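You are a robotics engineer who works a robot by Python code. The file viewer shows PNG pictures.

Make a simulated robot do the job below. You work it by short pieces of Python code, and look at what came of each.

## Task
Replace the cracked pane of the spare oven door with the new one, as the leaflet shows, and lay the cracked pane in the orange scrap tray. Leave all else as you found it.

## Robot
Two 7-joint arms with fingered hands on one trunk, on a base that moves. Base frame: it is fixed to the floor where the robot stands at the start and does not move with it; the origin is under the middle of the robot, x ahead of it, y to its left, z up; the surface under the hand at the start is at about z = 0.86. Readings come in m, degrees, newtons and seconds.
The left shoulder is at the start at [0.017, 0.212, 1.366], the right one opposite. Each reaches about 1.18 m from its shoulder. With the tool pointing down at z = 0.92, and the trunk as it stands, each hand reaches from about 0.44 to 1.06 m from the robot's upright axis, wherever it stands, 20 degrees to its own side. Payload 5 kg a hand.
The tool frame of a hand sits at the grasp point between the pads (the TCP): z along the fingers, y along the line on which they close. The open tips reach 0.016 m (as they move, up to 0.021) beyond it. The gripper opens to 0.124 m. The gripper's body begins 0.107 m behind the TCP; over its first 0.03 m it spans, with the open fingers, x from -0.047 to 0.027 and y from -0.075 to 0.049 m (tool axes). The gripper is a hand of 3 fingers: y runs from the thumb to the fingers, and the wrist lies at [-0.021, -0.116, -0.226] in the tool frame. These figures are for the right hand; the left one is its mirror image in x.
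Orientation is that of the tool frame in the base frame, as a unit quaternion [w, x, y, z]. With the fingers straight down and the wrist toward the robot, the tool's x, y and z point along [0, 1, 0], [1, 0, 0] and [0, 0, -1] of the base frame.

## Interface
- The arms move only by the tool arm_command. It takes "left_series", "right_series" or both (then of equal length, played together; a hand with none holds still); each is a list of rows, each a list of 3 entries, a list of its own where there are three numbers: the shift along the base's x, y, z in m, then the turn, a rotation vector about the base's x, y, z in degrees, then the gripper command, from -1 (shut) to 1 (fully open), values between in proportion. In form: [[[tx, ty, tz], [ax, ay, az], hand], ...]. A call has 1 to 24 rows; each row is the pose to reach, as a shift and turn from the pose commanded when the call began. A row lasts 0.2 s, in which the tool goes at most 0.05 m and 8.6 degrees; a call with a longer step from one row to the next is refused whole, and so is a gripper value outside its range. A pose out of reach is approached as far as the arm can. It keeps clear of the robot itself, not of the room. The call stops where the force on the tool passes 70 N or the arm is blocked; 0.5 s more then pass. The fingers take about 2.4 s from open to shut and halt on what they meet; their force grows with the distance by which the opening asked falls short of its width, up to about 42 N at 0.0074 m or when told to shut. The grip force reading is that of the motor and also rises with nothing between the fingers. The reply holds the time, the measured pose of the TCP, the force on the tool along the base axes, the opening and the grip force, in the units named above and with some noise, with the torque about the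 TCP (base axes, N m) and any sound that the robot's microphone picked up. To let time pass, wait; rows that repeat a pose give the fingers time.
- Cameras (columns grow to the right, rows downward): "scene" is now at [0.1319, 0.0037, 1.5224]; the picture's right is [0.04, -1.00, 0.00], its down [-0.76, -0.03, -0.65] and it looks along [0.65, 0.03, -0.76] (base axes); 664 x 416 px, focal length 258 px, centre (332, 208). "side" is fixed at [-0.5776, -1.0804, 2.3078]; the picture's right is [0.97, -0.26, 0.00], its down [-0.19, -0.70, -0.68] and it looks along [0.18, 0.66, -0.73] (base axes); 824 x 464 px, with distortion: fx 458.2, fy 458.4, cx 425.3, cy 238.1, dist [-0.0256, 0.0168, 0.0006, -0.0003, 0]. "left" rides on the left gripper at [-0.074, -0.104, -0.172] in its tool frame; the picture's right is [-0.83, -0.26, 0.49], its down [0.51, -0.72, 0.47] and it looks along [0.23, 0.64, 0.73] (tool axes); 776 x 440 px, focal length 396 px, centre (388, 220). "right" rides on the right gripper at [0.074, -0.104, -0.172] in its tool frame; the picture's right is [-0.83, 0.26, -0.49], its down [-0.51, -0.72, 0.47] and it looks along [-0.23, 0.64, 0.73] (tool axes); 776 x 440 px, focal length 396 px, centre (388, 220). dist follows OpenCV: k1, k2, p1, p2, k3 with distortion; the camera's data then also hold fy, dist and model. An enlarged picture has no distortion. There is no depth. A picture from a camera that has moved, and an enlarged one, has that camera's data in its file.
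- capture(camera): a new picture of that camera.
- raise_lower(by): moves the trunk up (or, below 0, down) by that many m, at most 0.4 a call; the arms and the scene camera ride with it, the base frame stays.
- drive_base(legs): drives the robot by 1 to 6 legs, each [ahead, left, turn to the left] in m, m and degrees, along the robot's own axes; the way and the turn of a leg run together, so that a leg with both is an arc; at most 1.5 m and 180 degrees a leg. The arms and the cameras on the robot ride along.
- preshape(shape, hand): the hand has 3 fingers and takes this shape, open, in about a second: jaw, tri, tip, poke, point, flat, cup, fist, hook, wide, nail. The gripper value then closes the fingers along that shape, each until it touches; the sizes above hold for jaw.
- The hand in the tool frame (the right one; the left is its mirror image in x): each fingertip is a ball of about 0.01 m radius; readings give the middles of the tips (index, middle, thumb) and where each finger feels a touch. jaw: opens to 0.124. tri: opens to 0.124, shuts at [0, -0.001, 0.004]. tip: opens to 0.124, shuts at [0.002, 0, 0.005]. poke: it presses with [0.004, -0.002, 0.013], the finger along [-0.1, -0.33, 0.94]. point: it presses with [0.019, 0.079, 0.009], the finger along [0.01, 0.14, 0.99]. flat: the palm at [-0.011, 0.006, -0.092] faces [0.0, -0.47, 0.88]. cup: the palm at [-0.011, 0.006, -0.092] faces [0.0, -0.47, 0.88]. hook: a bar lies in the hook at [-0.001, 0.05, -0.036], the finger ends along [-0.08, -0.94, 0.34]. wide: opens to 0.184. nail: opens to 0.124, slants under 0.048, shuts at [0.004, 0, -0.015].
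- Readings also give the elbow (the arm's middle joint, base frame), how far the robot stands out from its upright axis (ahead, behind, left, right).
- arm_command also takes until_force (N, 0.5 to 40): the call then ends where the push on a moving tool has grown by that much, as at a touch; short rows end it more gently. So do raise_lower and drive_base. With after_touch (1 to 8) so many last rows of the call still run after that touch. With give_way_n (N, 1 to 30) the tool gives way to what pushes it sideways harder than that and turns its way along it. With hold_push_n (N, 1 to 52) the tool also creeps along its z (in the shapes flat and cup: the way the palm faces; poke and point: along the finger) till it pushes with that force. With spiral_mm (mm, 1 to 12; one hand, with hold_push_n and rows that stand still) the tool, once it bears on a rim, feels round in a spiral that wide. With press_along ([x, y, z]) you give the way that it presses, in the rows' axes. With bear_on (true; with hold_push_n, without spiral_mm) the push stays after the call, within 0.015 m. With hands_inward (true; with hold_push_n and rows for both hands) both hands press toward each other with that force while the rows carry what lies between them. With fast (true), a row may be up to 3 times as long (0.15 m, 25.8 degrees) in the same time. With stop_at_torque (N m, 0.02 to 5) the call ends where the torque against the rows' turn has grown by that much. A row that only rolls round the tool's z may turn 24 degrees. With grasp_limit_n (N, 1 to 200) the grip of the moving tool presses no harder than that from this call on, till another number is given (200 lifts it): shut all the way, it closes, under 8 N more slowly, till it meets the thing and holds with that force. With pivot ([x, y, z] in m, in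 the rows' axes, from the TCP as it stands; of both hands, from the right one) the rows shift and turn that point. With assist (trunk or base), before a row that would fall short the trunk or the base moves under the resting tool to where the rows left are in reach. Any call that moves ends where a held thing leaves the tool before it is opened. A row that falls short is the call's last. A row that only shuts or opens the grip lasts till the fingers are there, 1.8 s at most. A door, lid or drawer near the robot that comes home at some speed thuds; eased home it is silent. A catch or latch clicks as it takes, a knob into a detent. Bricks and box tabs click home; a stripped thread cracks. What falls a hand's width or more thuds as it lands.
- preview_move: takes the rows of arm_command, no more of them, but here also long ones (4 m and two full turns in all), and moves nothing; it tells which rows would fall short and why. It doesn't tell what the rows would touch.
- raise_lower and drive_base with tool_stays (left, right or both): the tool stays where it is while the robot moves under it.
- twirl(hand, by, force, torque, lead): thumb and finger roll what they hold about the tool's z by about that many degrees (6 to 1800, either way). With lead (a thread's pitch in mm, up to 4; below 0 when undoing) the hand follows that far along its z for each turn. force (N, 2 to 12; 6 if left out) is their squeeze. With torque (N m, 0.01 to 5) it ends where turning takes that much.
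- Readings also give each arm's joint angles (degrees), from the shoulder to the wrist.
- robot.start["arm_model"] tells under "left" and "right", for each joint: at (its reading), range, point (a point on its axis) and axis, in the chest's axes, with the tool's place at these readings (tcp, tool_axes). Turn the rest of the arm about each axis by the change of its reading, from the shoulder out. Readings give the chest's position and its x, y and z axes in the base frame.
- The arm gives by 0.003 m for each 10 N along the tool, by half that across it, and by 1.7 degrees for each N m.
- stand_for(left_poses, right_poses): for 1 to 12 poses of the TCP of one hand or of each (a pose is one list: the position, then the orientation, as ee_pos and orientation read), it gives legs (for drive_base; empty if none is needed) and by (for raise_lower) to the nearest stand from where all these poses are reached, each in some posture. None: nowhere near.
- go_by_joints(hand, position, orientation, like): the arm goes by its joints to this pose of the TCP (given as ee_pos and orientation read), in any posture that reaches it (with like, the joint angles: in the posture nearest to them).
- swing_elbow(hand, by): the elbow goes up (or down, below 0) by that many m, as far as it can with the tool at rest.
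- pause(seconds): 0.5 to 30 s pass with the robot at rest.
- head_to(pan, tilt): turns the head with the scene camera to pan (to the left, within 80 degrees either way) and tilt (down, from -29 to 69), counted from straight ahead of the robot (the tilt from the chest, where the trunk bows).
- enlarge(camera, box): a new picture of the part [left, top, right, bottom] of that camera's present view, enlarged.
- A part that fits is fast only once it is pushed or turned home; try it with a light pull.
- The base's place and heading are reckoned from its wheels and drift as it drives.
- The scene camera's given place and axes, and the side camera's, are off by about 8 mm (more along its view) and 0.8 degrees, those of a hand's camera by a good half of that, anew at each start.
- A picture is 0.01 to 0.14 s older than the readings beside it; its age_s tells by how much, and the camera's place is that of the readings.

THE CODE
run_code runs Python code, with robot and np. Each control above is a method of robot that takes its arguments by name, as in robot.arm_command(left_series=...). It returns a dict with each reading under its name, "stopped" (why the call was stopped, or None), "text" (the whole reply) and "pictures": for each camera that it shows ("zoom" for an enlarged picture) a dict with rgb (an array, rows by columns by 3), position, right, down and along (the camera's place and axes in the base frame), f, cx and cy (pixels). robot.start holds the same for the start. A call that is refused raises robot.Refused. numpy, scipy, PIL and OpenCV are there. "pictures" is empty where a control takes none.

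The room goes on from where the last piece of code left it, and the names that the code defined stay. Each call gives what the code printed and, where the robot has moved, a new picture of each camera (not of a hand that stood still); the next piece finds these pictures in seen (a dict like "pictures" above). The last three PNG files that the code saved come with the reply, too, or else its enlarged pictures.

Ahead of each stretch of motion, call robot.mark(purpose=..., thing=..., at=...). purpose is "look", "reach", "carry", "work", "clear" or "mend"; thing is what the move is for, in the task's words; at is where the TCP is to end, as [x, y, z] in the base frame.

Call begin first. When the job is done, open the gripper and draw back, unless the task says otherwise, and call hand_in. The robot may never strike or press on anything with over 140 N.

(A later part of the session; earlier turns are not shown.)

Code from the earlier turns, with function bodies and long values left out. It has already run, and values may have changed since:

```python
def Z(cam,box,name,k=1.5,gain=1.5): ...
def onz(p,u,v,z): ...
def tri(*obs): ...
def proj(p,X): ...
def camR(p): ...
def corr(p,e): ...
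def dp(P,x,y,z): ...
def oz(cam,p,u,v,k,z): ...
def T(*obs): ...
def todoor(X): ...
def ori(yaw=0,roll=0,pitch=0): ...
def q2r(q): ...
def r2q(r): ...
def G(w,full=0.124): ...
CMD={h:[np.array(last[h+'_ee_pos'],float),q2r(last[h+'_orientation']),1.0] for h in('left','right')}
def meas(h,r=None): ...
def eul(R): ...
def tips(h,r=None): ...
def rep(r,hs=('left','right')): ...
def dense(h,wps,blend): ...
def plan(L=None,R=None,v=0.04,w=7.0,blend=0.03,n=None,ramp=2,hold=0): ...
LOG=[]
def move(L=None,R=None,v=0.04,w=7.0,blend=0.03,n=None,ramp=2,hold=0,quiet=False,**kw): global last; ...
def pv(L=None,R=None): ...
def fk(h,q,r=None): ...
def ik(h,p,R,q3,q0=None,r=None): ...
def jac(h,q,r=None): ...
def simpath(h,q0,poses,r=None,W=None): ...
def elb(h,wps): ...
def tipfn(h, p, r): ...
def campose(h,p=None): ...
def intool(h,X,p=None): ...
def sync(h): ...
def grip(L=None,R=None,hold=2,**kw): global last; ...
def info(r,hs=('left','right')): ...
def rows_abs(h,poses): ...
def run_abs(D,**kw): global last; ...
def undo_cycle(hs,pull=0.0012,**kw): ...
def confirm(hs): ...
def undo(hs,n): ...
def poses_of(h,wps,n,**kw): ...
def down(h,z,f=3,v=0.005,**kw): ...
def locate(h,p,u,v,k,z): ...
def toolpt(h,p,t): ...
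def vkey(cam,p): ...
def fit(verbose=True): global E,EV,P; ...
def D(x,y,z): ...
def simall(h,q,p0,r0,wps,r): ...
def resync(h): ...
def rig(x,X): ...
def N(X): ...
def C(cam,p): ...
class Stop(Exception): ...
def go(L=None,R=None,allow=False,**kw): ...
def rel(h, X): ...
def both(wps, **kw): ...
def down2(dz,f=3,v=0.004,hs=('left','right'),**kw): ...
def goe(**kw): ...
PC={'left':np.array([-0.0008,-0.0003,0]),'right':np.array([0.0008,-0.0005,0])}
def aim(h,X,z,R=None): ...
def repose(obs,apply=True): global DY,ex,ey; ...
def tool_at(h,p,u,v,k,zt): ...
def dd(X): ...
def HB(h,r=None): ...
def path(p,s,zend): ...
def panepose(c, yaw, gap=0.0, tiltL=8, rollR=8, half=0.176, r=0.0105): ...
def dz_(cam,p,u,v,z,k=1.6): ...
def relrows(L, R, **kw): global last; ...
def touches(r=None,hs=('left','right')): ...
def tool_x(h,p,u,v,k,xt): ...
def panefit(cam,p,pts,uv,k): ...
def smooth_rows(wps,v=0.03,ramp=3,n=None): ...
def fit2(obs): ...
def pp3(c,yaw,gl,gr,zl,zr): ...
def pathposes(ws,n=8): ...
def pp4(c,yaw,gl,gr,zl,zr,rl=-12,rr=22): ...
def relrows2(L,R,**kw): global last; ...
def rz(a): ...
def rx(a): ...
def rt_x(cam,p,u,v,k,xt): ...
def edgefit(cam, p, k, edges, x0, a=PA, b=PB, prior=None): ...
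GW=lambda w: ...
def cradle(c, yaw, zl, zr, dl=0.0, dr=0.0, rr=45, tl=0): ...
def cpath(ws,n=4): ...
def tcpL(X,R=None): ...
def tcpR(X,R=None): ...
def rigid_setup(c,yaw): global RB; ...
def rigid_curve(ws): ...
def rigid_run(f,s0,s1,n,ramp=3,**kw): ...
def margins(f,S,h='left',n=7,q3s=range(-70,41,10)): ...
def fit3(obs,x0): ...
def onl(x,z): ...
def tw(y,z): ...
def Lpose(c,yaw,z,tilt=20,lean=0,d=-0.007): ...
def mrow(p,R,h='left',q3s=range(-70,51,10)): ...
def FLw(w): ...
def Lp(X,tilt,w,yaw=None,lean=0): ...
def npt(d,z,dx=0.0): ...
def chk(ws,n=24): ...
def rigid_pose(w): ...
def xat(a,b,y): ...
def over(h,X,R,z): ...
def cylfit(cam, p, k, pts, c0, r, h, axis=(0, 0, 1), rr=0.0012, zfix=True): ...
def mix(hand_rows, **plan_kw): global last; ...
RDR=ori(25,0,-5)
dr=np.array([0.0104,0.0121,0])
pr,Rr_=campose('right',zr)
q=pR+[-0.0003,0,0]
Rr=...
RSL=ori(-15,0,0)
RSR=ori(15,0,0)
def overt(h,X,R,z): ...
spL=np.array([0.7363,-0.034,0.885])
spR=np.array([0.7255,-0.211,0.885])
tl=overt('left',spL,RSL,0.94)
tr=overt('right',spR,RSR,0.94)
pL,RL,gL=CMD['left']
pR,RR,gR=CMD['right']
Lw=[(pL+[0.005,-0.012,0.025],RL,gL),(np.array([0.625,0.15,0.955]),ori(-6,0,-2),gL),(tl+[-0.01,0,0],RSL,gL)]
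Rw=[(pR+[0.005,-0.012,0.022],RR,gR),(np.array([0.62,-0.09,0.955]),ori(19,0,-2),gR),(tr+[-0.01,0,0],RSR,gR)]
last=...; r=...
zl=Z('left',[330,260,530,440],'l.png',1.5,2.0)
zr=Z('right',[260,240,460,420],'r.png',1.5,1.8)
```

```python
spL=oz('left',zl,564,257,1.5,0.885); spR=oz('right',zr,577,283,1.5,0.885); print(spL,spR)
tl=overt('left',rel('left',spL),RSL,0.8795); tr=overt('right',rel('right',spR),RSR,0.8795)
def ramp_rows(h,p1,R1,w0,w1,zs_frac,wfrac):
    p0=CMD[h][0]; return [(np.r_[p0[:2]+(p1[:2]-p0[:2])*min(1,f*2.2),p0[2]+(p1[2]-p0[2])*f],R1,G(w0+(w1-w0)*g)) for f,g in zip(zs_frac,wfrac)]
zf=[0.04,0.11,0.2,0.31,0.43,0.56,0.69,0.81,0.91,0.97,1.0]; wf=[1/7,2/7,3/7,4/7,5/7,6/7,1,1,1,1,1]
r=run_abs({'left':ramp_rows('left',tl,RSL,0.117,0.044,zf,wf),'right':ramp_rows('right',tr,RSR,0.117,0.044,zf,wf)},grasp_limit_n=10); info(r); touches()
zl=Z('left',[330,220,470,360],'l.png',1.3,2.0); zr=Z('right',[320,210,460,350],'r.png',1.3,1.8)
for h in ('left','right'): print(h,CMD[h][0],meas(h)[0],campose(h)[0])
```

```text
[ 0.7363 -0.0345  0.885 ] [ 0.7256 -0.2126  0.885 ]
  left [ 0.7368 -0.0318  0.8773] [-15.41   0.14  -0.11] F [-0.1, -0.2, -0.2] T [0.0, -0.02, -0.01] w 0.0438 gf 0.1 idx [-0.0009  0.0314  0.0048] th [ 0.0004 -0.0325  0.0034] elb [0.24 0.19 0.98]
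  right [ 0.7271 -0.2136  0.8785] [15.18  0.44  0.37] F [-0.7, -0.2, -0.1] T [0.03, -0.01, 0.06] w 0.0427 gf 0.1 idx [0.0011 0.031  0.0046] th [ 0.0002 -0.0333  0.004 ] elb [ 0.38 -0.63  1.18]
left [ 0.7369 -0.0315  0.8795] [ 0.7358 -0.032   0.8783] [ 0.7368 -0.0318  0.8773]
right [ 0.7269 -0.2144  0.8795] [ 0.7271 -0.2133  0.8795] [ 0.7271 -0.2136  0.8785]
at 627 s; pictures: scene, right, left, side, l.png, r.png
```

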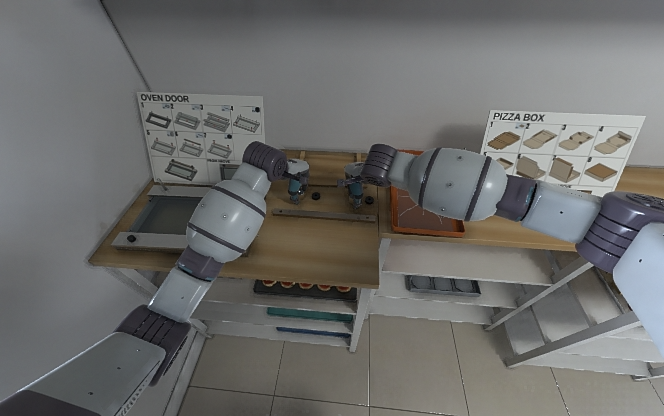

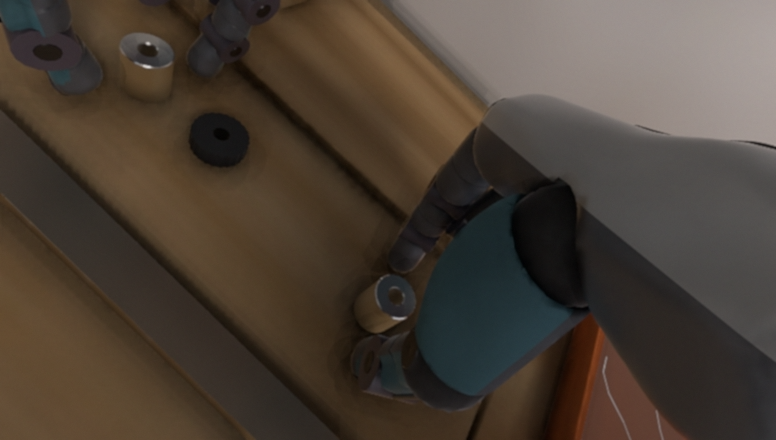

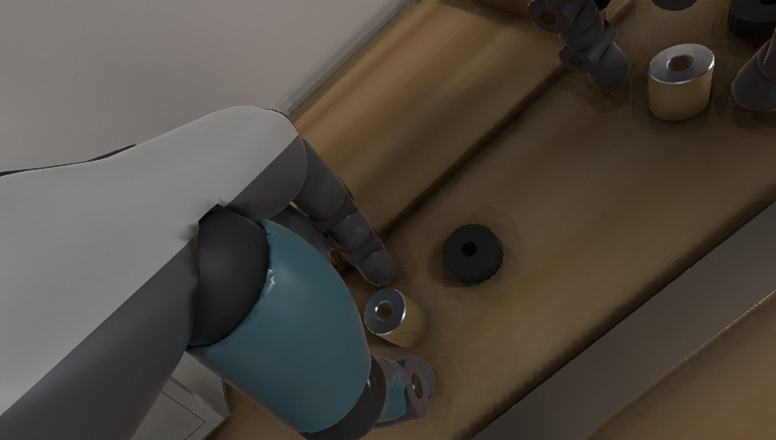

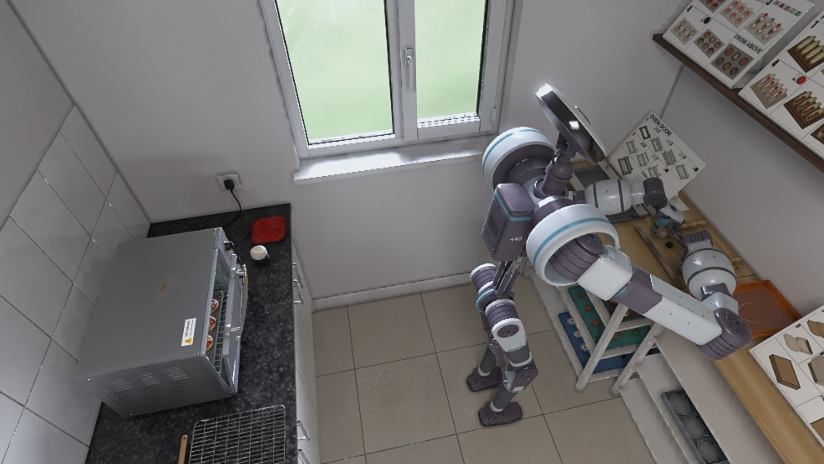

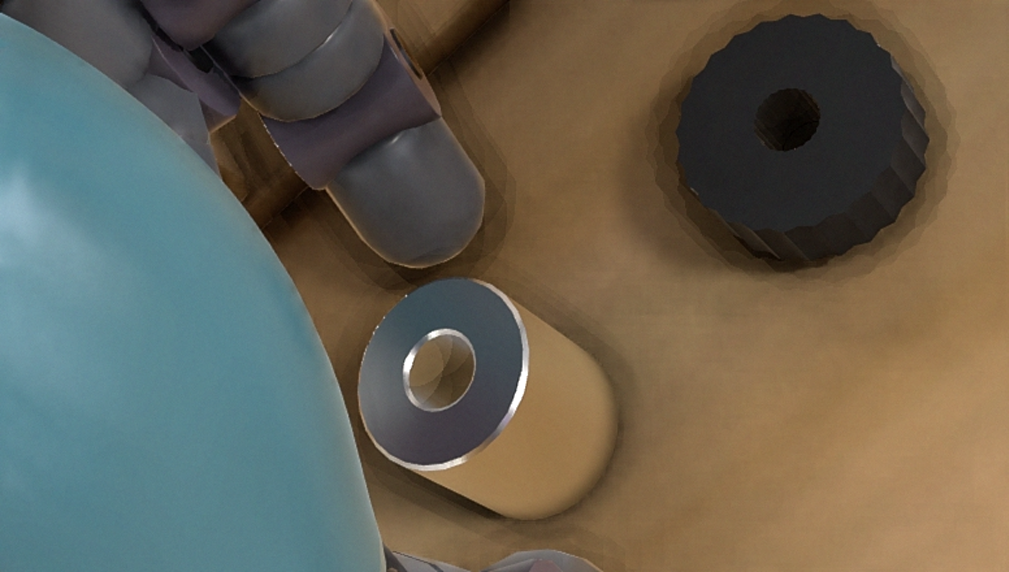

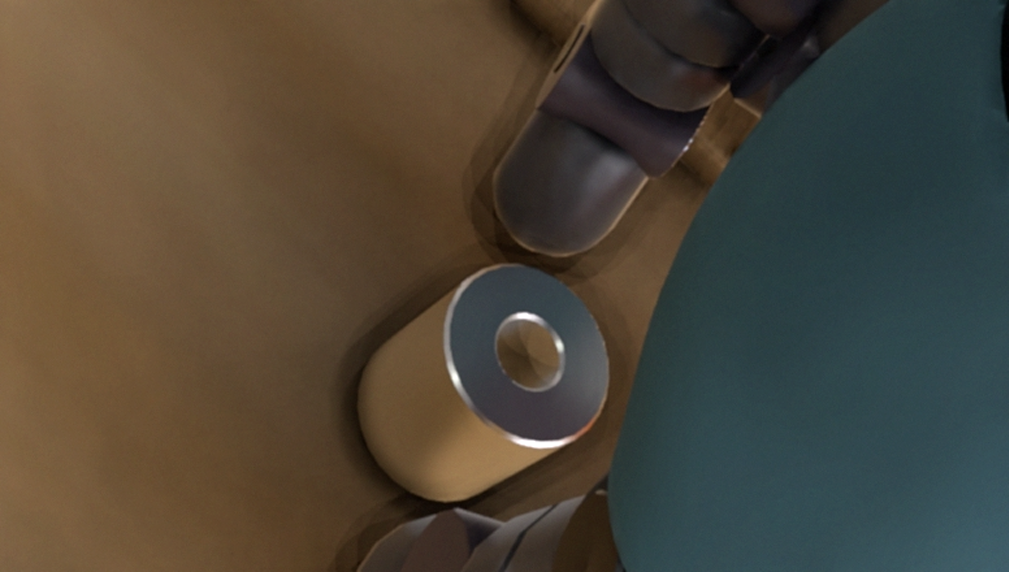

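```python
a=intool('left',oz('left',zl,439,369,1.3,0.885),zl); b=intool('right',oz('right',zr,530,351,1.3,0.885),zr); print(a.round(4),b.round(4))
r=grip(L=G(0.012),R=G(0.012),grasp_limit_n=10); info(r); touches()
zl=Z('left',[330,220,470,360],'l.png',1.3,2.0); zr=Z('right',[320,210,460,350],'r.png',1.3,1.8)
```

```text
[-0.0024 -0.0003 -0.0077] [ 0.0027 -0.002  -0.0065]
  left [ 0.7368 -0.0318  0.8775] [-15.41   0.15  -0.14] F [0.02, -0.1, 0.0] T [-0.02, 0.03, 0.01] w 0.0186 gf 9.6 idx [-0.0031  0.0171  0.0045] th [-0.0006 -0.021   0.0033] elb [0.24 0.19 0.98]
  right [ 0.727  -0.2136  0.8785] [15.17  0.44  0.36] F [0.11, -0.14, 0.02] T [0.02, 0.0, 0.0] w 0.0177 gf 10.3 idx [0.0036 0.0179 0.0049] th [ 0.0006 -0.0195  0.003 ] elb [ 0.38 -0.63  1.18]
   > left_touch: [[-0.0028, 0.01, 0.0049], -, [0.0, -0.0121, 0.0026]]
   > right_touch: [[0.0019, 0.0111, 0.0044], -, [0.0021, -0.011, 0.0028]]
   left touch [ 0.7447 -0.0373  0.8735] offset [-6.8  2.2 -0.4] elev -3.3
   left touch [ 0.7241 -0.0288  0.8758] offset [ 8.7 -1.8  0.7] elev 4.6
   right touch [ 0.7373 -0.2086  0.8752] offset [-6.1 -3.4  0.5] elev 4.2
   right touch [ 0.7159 -0.2141  0.8769] offset [7.8 3.7 0.2] elev 1.2
at 629 s; pictures: scene, right, left, side, l.png, r.png
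```

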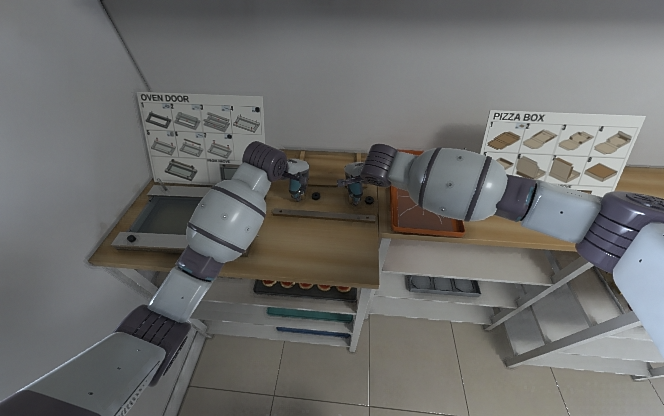

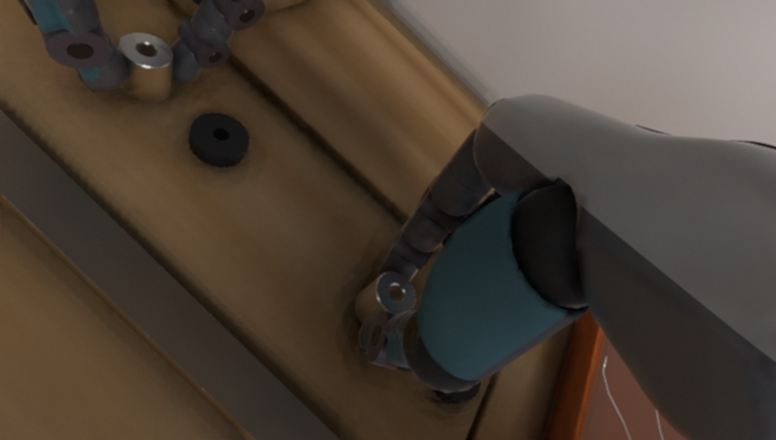

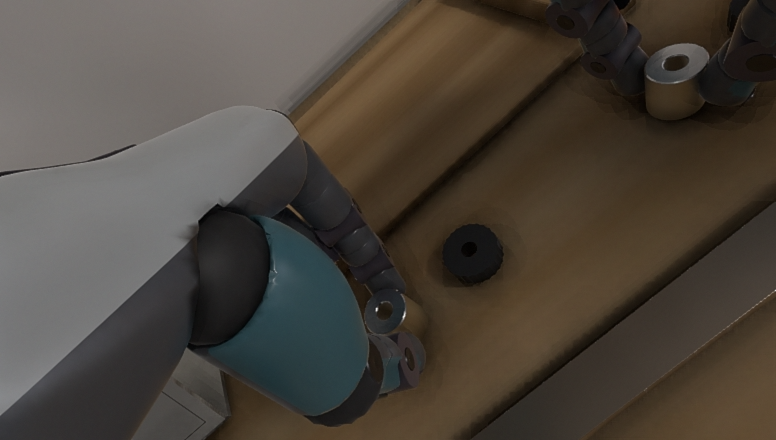

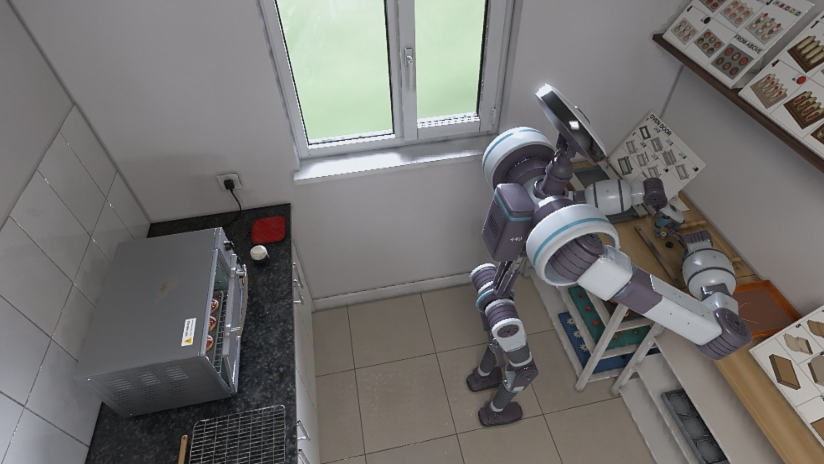

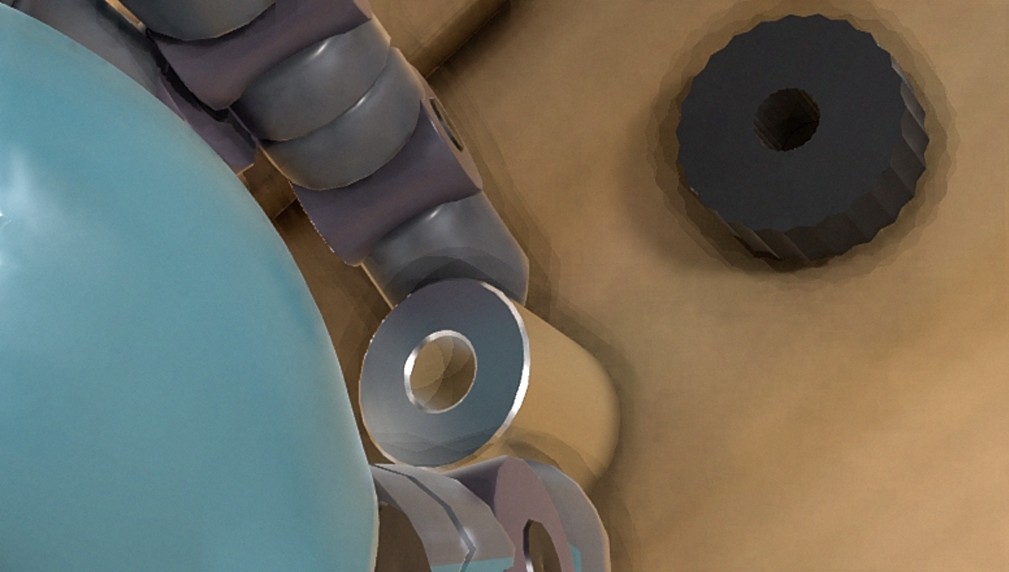

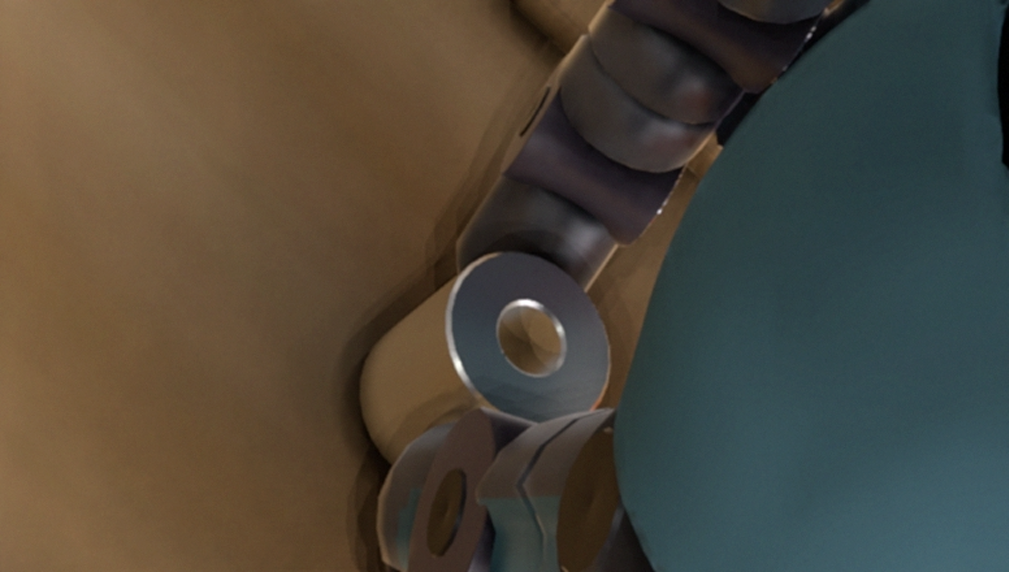

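```python
spT={'left':intool('left',oz('left',zl,440,371,1.3,0.885),zl),'right':intool('right',oz('right',zr,531,337,1.3,0.885),zr)}; print(spT)
STL=np.array([0.7226,0.4236,0.942]); STR=np.array([0.7177,0.1424,0.942])
pL,RL,gL=CMD['left']; pR,RR,gR=CMD['right']
RDL=ori(8,0,0); RDR=ori(10,0,0)
tl=np.r_[(STL+rz(8).apply([-0.022,0.011,0])-RDL.apply(spT['left']))[:2],0.970]; tr=np.r_[(STR+rz(10).apply([-0.022,-0.011,0])-RDR.apply(spT['right']))[:2],0.970]
Lw=[(pL+[0,0,0.03],RL,gL),(np.array([0.70,0.03,0.965]),ori(-12,0,0),gL),(np.array([0.68,0.2,0.985]),ori(-3,0,0),gL),(tl,RDL,gL)]
Rw=[(pR+[0,0,0.03],RR,gR),(np.array([0.70,-0.165,0.96]),ori(14,0,0),gR),(np.array([0.685,-0.03,0.98]),ori(12,0,0),gR),(tr,RDR,gR)]
elb('left',Lw)
robot.mark(purpose='carry',thing='spacers',at=tl.tolist())
r=go(L=Lw,R=Rw,v=[0.015,0.035,0.04,0.04],blend=0.02); touches(); print(last['stands out'])
zl=Z('left',[340,230,480,370],'l.png',1.5,2.2); zr=Z('right',[305,215,445,355],'r.png',1.5,2.0)
for h in ('left','right'): print(h,CMD[h][0],meas(h)[0],campose(h)[0])
```

```text
{'left': array([-0.0023, -0.0005, -0.0076]), 'right': array([ 0.0031, -0.0002, -0.0065])}
   left [ 36.  21. -23.  97.  24. -76.  10.] elbow [0.245 0.187 0.979] wrist [0.631 0.019 1.12 ]
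   left [ 37.  21. -23.  98.  24. -78.  11.] elbow [0.25  0.188 0.983] wrist [0.631 0.019 1.135]
   left [ 35.  24. -20. 103.  26. -81.  12.] elbow [0.239 0.211 0.986] wrist [0.611 0.047 1.163]
   left [ 34.  27. -17. 107.  28. -84.  13.] elbow [0.228 0.234 0.992] wrist [0.591 0.075 1.191]
   left [ 31.  32. -11. 108.  31. -84.  12.] elbow [0.201 0.275 1.003] wrist [0.578 0.151 1.201]
   left [ 29.  37.  -5. 107.  35. -83.  11.] elbow [0.176 0.312 1.017] wrist [0.565 0.227 1.211]
   left [ 28.  41.   2.  98.  38. -79.   7.] elbow [0.162 0.343 1.038] wrist [0.573 0.333 1.203]
   left [ 29.  44.   5.  86.  41. -74.   1.] elbow [0.166 0.366 1.062] wrist [0.582 0.439 1.196]
  left [0.6988 0.4326 0.9693] [ 7.63  0.13 -0.03] F [0.0, 0.0, 0.0] T [-0.02, 0.01, 0.03] w 0.0191 gf 10.1 idx [-0.0031  0.0171  0.0045] th [-0.0009 -0.0212  0.0036] elb [0.16 0.36 1.06]
  right [0.6974 0.1253 0.9695] [10.25 -0.06  0.08] F [0.3, -0.6, -0.9] T [0.01, 0.03, 0.0] w 0.0176 gf 9.8 idx [0.0036 0.0179 0.0049] th [ 0.0006 -0.0195  0.003 ] elb [ 0.46 -0.34  1.21]
   > left_touch: [[-0.0029, 0.0096, 0.0048], -, [0.0001, -0.0121, 0.0028]]
   > right_touch: [[0.003, 0.0115, 0.0049], -, [0.0023, -0.011, 0.0024]]
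   left touch [0.7091 0.4327 0.9644] offset [-7.5 -0.8 -0.3] elev -2.1
   left touch [0.6872 0.4328 0.9664] offset [8.9 2.2 0.8] elev 4.9
   right touch [0.7091 0.1305 0.9662] offset [-6.2 -1.7  0. ] elev 0.1
   right touch [0.6871 0.1258 0.9687] offset [8.1 3.2 0.6] elev 3.9
[0.755, 0.26, 0.689, 0.28]
left [0.6995 0.4338 0.97  ] [0.6992 0.4343 0.9692] [0.6988 0.4326 0.9693]
right [0.6987 0.1247 0.97  ] [0.6983 0.1255 0.9711] [0.6974 0.1253 0.9695]
at 633 s; pictures: scene, right, left, side, l.png, r.png
```

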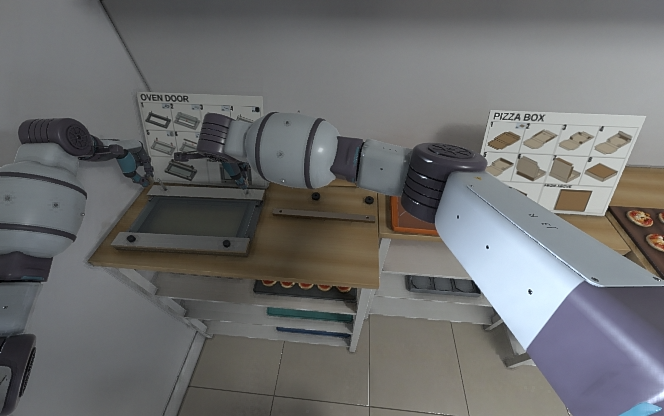

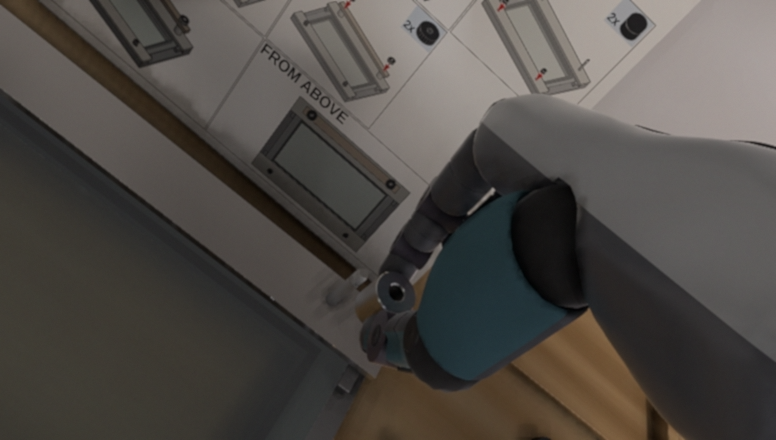

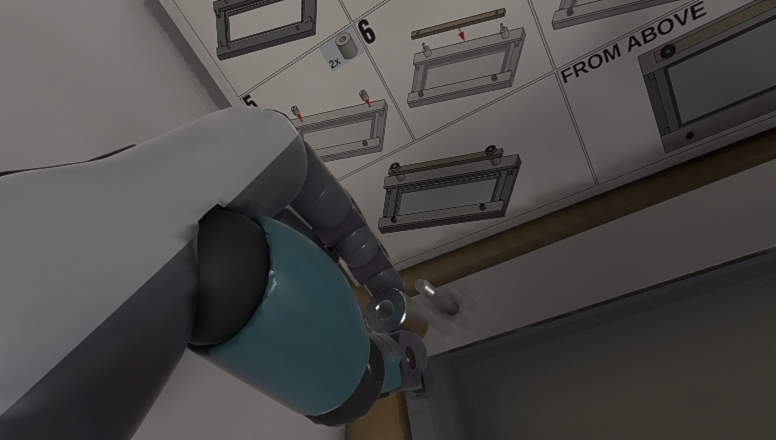

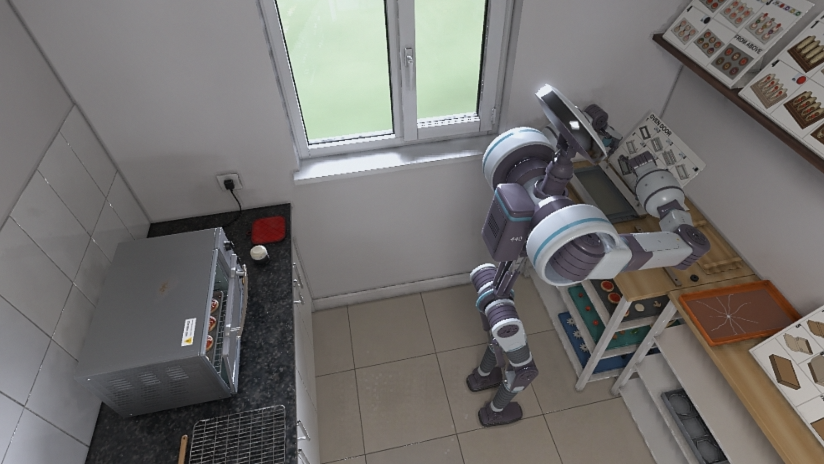

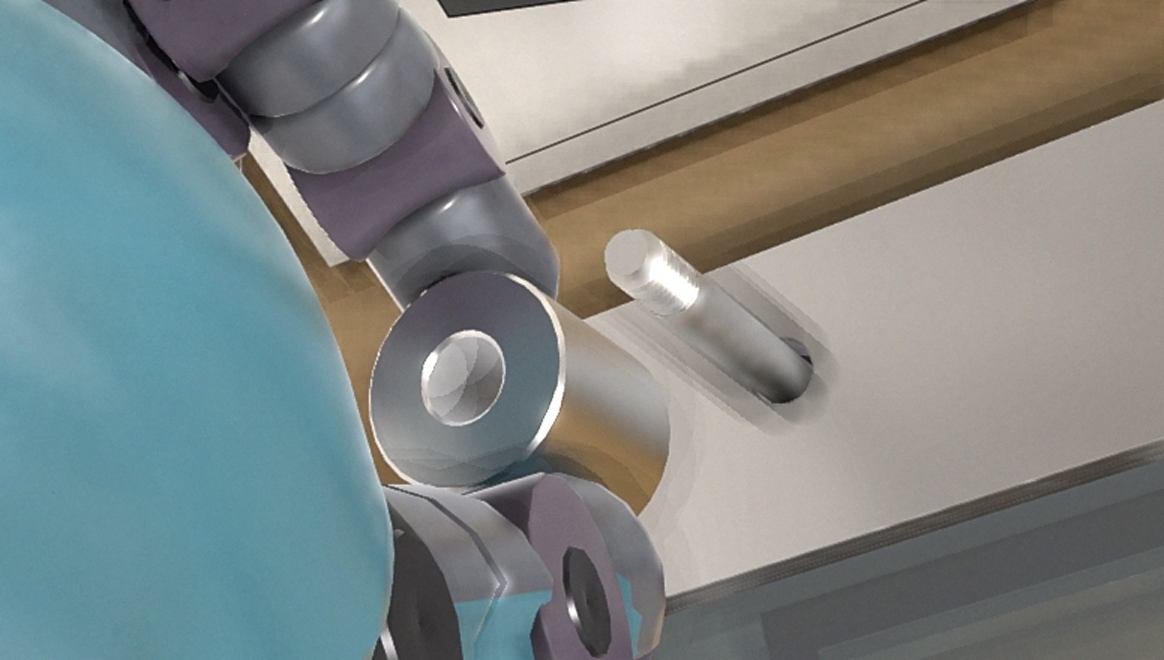

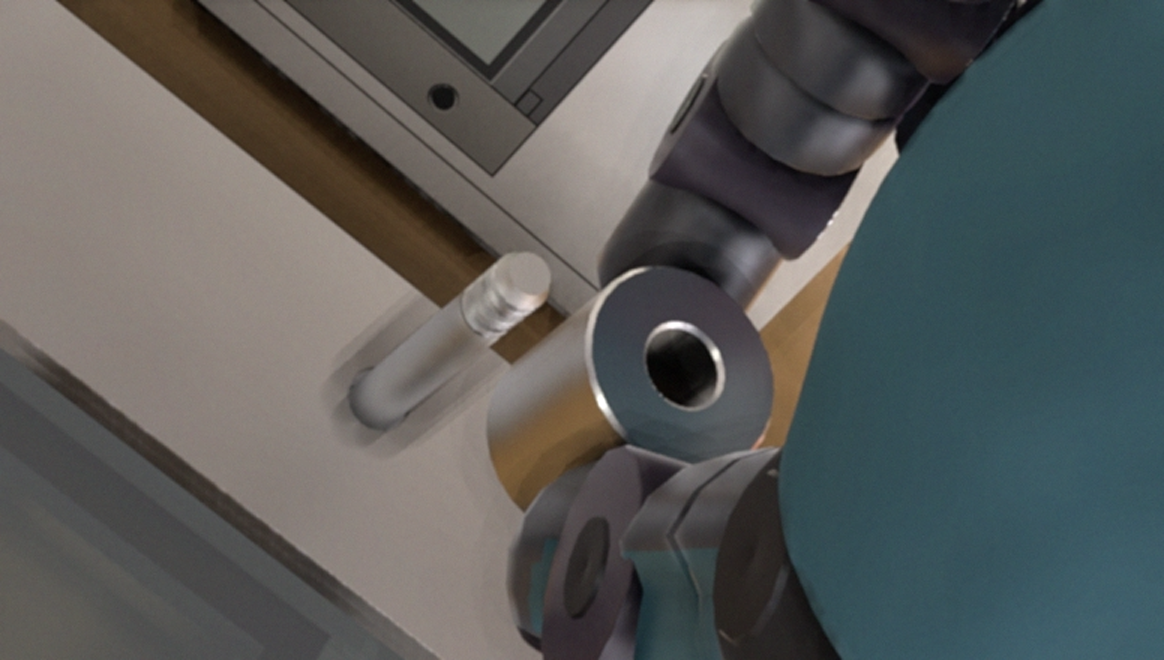

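```python
sL=oz('left',zl,628,254,1.5,0.942); sR=oz('right',zr,526,274,1.5,0.942)
print('studs',sL,sR,'bases',oz('left',zl,781,372,1.5,0.891),oz('right',zr,378,397,1.5,0.891))
out={}
for h,p,uv,pts,s in (('left',zl,(463,377),[(640,362),(660,392),(669,430),(662,475),(640,513)],sL),('right',zr,(684,365),[(512,366),(495,395),(487,430),(497,472),(522,508)],sR)):
    t=tool_at(h,p,*uv,1.5,spT[h][2]); pp,Rt=campose(h,p); top=pp+Rt.apply(t)
    c,res=cylfit(h,p,1.5,pts,top,0.012,0.025,rr=0.0005)
    print(h,'in tool',t,'top',top.round(4),'bottom-rim fit',c,res,'to stud',(s-top).round(4)); out[h]=s-top
```

```text
studs [0.724  0.4218 0.942 ] [0.7164 0.1422 0.942 ] bases [0.7246 0.4217 0.891 ] [0.7175 0.1419 0.891 ]
left in tool [-0.0028 -0.0003 -0.0076] top [0.6989 0.4298 0.9769] bottom-rim fit [0.6986 0.4297 0.9769] [-0.5  0.6 -0.  -0.2 -0. ] to stud [ 0.0251 -0.008  -0.0349]
right in tool [ 0.003  -0.0001 -0.0065] top [0.6968 0.1283 0.976 ] bottom-rim fit [0.6965 0.1277 0.976 ] [ 0.3  1.  -1.5 -0.5  1.1] to stud [ 0.0196  0.0139 -0.034 ]
at 633 s; pictures: none, as the robot has not moved
```

```python
pL,RL,gL=CMD['left']; pR,RR,gR=CMD['right']
dl=np.array([0.0254,-0.0080,0]); dr=np.array([0.0201,0.0141,0])
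robot.mark(purpose='carry',thing='spacers',at=[pL[0]+dl[0],pL[1]+dl[1],0.91])
r=go(L=[(pL+dl*0.9-[0,0,0.003],RL),(pL+dl-[0,0,0.007],RL)],R=[(pR+dr*0.9-[0,0,0.003],RR),(pR+dr-[0,0,0.006],RR)],v=[0.009,0.005],blend=0.004)
r=down2(0.026,f=4,v=0.002); touches()
zl=Z('left',[340,250,470,380],'l.png',1.3,2.2); zr=Z('right',[320,235,450,365],'r.png',1.3,2.0)
```

```text
left [0.7242 0.4256 0.9608] [ 7.7   0.25 -0.04] F [-0.3, 0.6, -0.4] T [0.03, -0.02, 0.02] w 0.0191 gf 10.5 idx [-0.0031  0.0171  0.0045] th [-0.0009 -0.0212  0.0036] elb [0.19 0.36 1.06]
  right [0.7178 0.1389 0.9626] [10.27 -0.03  0.2 ] F [1.4, -0.2, 0.2] T [0.01, -0.02, 0.04] w 0.0183 gf 9.8 idx [0.0036 0.0179 0.0049] th [ 0.0006 -0.0195  0.003 ] elb [ 0.46 -0.32  1.21]
   > left_touch: [[-0.0029, 0.0098, 0.0054], -, [0.0002, -0.0115, 0.0037]]
   > right_touch: [[0.0022, 0.0108, 0.005], -, [0.0025, -0.0108, 0.0033]]
down: stopped in row 10 (right hand): the force on the tool changed by as much as
  left [0.7246 0.4245 0.9443] [ 7.66  0.27 -0.06] F [0.7, 0.0, -0.9] T [-0.01, 0.0, -0.02] w 0.0191 gf 9.9 idx [-0.0031  0.0171  0.0045] th [-0.0005 -0.02    0.0027] elb [0.19 0.35 1.06]
  right [0.7182 0.1397 0.9491] [10.27 -0.05  0.  ] F [0.7, 0.3, 1.3] T [0.02, -0.03, -0.01] w 0.019 gf 9.8 idx [0.0036 0.0179 0.0049] th [ 0.0009 -0.0198  0.0026] elb [ 0.46 -0.32  1.2 ]
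   > left_touch: [[-0.0039, 0.0097, 0.005], -, [0.0001, -0.0127, 0.0035]]
   > right_touch: [[0.0018, 0.0115, 0.0048], -, [0.0029, -0.0118, 0.0034]]
   left touch [0.7337 0.4225 0.9403] offset [-7.2 -1.8 -0.5] elev -3.8
   left touch [0.711  0.4234 0.9418] offset [ 7.2  1.6 -0.8] elev -6.3
   right touch [0.7294 0.1449 0.9451] offset [-6.  -2.9  0.1] elev 1.0
   right touch [0.7063 0.1418 0.9465] offset [ 7.5  3.4 -0.8] elev -5.6
at 638 s; pictures: scene, right, left, side, l.png, r.png
```

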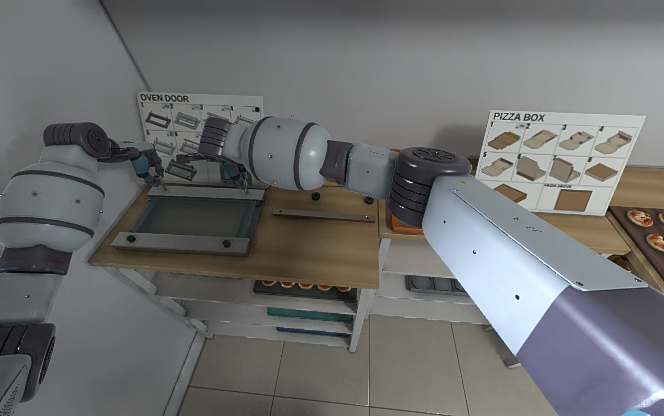

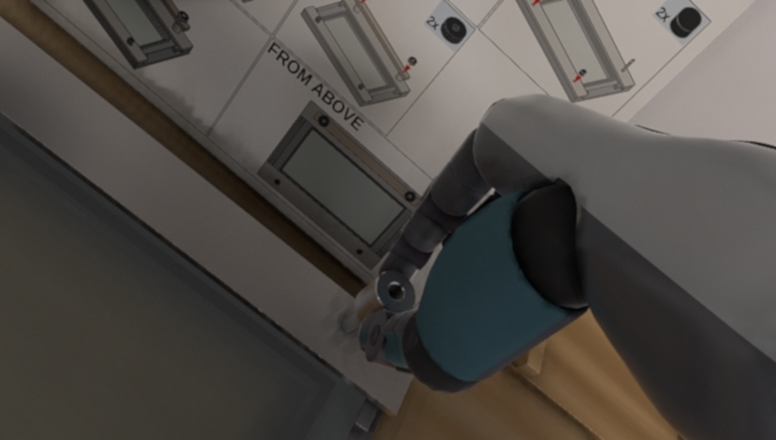

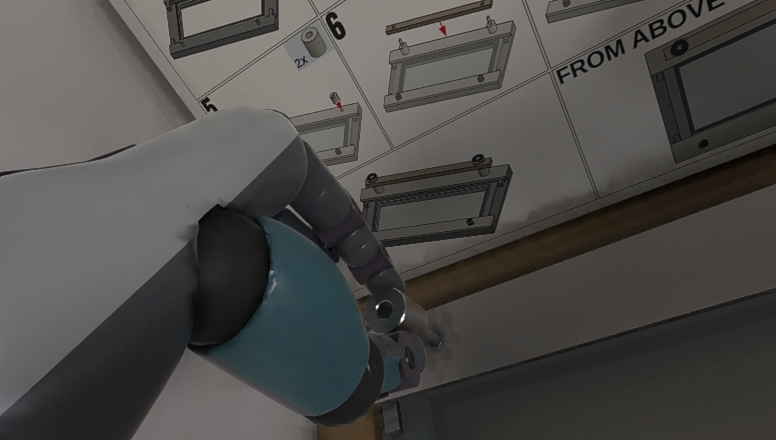

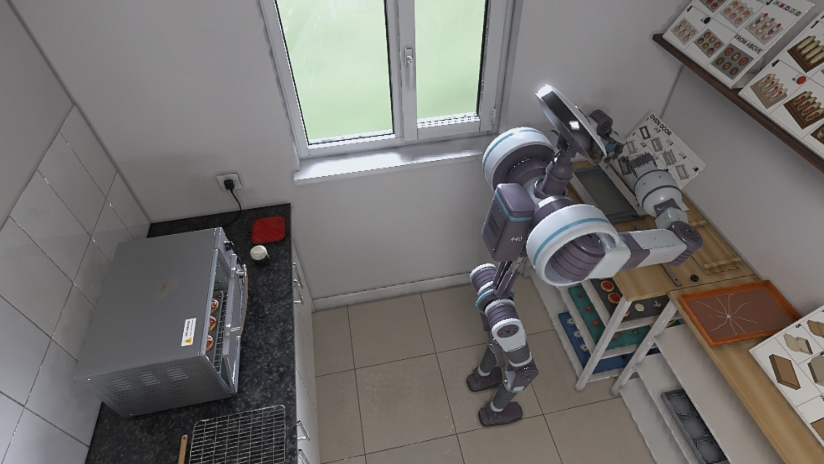

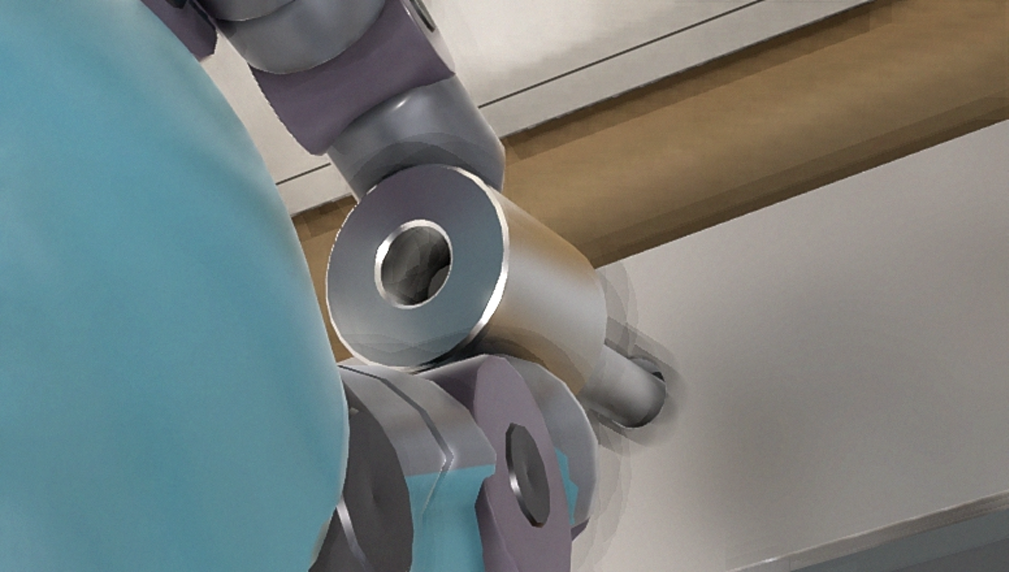

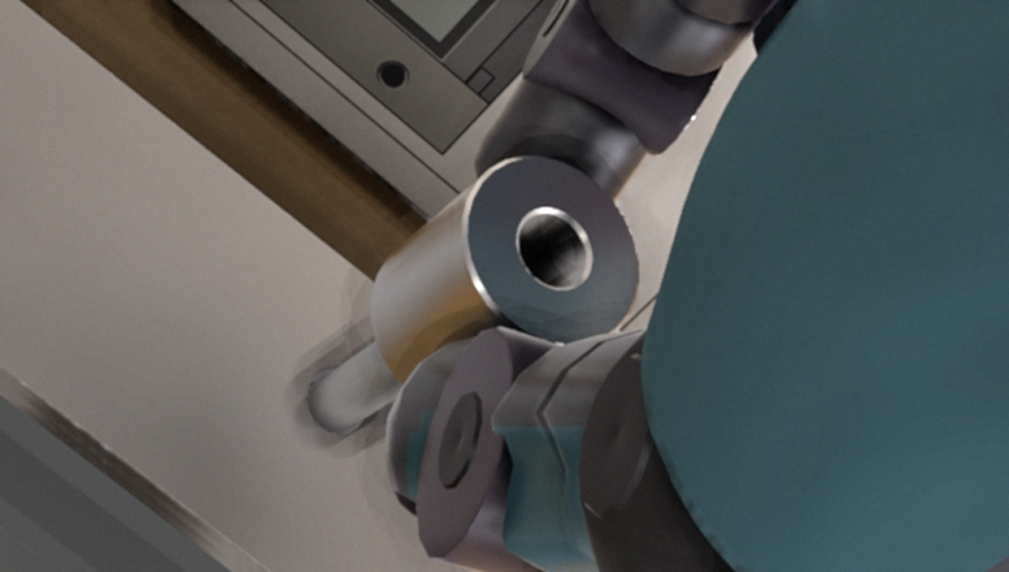

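```python
for h,p,uv,b in (('left',zl,(414,263),(636,396)),('right',zr,(554,248),(338,401))):
    t=tool_at(h,p,*uv,1.3,spT[h][2]); pp,Rt=campose(h,p); top=pp+Rt.apply(t); base=oz(h,p,*b,1.3,0.891)
    print(h,t,top.round(4),base,(base-top).round(4))
c,res=cylfit('right',zr,1.3,[(395,255),(378,275),(371,310),(380,350),(403,381)],top,0.012,0.025,rr=0.0005); print(c,res)
print(CMD['left'][0],CMD['right'][0])
```

```text
left [-0.0027 -0.0001 -0.0076] [0.7248 0.4218 0.9519] [0.7247 0.4219 0.891 ] [-0.0001  0.0001 -0.0609]
right [ 0.0034  0.0003 -0.0065] [0.7179 0.1431 0.9556] [0.7189 0.1415 0.891 ] [ 0.001  -0.0016 -0.0646]
[0.7175 0.1422 0.9556] [ 2.6 -1.2 -1.8 -0.9  2.4]
[0.7249 0.4258 0.9448] [0.7188 0.1388 0.9495]
at 638 s; pictures: none, as the robot has not moved
```

```python
def slide(dl,dr,zl_,zr_,f=6,first=(0.0005,-0.001,-0.0025,-0.004,-0.006),v=0.004):
    D_={}
    for h,d,zt in (('left',dl,zl_),('right',dr,zr_)):
        if d is None: continue
        p,Rr,g=CMD[h]; D_[h]=(p+np.array(d),Rr,g,zt-p[2])
    n=max(1,int(np.ceil(max(-x[3]+first[-1] for x in D_.values())/v)))
    rows={h:[(p+[0,0,z],Rr,g) for z in list(first)+list(np.linspace(first[-1],dz,n+1)[1:])] for h,(p,Rr,g,dz) in D_.items()}
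    r=run_abs(rows,until_force=f)
    if r['stopped']:
        for h,(p,Rr,g,dz) in D_.items(): CMD[h][0]=np.r_[p[:2],(campose(h)[0][2]+meas(h)[0][2])/2]; CMD[h][1]=Rr
    info(r,list(D_)); return r
r=slide([0,0,0],[0.0009,-0.0008,0],0.9092,0.9100); touches()
zl=Z('left',[340,250,470,380],'l.png',1.3,2.2); zr=Z('right',[320,235,450,365],'r.png',1.3,2.0)
```

```text
left [0.724  0.4263 0.9104] [ 7.63  0.32 -0.09] F [-0.3, -0.2, 0.6] T [-0.01, -0.03, -0.03] w 0.0192 gf 9.7 idx [-0.0022  0.0169  0.005 ] th [-0.0018 -0.0206  0.0032] elb [0.18 0.35 1.05]
  right [0.7194 0.1373 0.9102] [10.22  0.01 -0.01] F [0.3, 0.5, 3.7] T [0.02, -0.04, -0.01] w 0.0182 gf 9.9 idx [0.0032 0.0172 0.0051] th [ 0.0004 -0.0201  0.0027] elb [ 0.45 -0.31  1.18]
   > left_touch: [[-0.0033, 0.0099, 0.0056], -, [-0.0004, -0.0119, 0.0031]]
   > right_touch: [[0.0021, 0.01, 0.0051], -, [0.002, -0.0117, 0.003]]
   left touch [0.734  0.4224 0.9053] offset [-6.8 -2.  -0.6] elev -4.8
   left touch [0.7121 0.4223 0.9078] offset [8.4 2.6 0.1] elev 0.6
   right touch [0.7298 0.1432 0.9055] offset [-6.9 -2.4  0. ] elev 0.0
   right touch [0.7084 0.1392 0.9076] offset [ 8.   3.1 -0.3] elev -2.0
at 641 s; pictures: scene, right, left, side, l.png, r.png
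```

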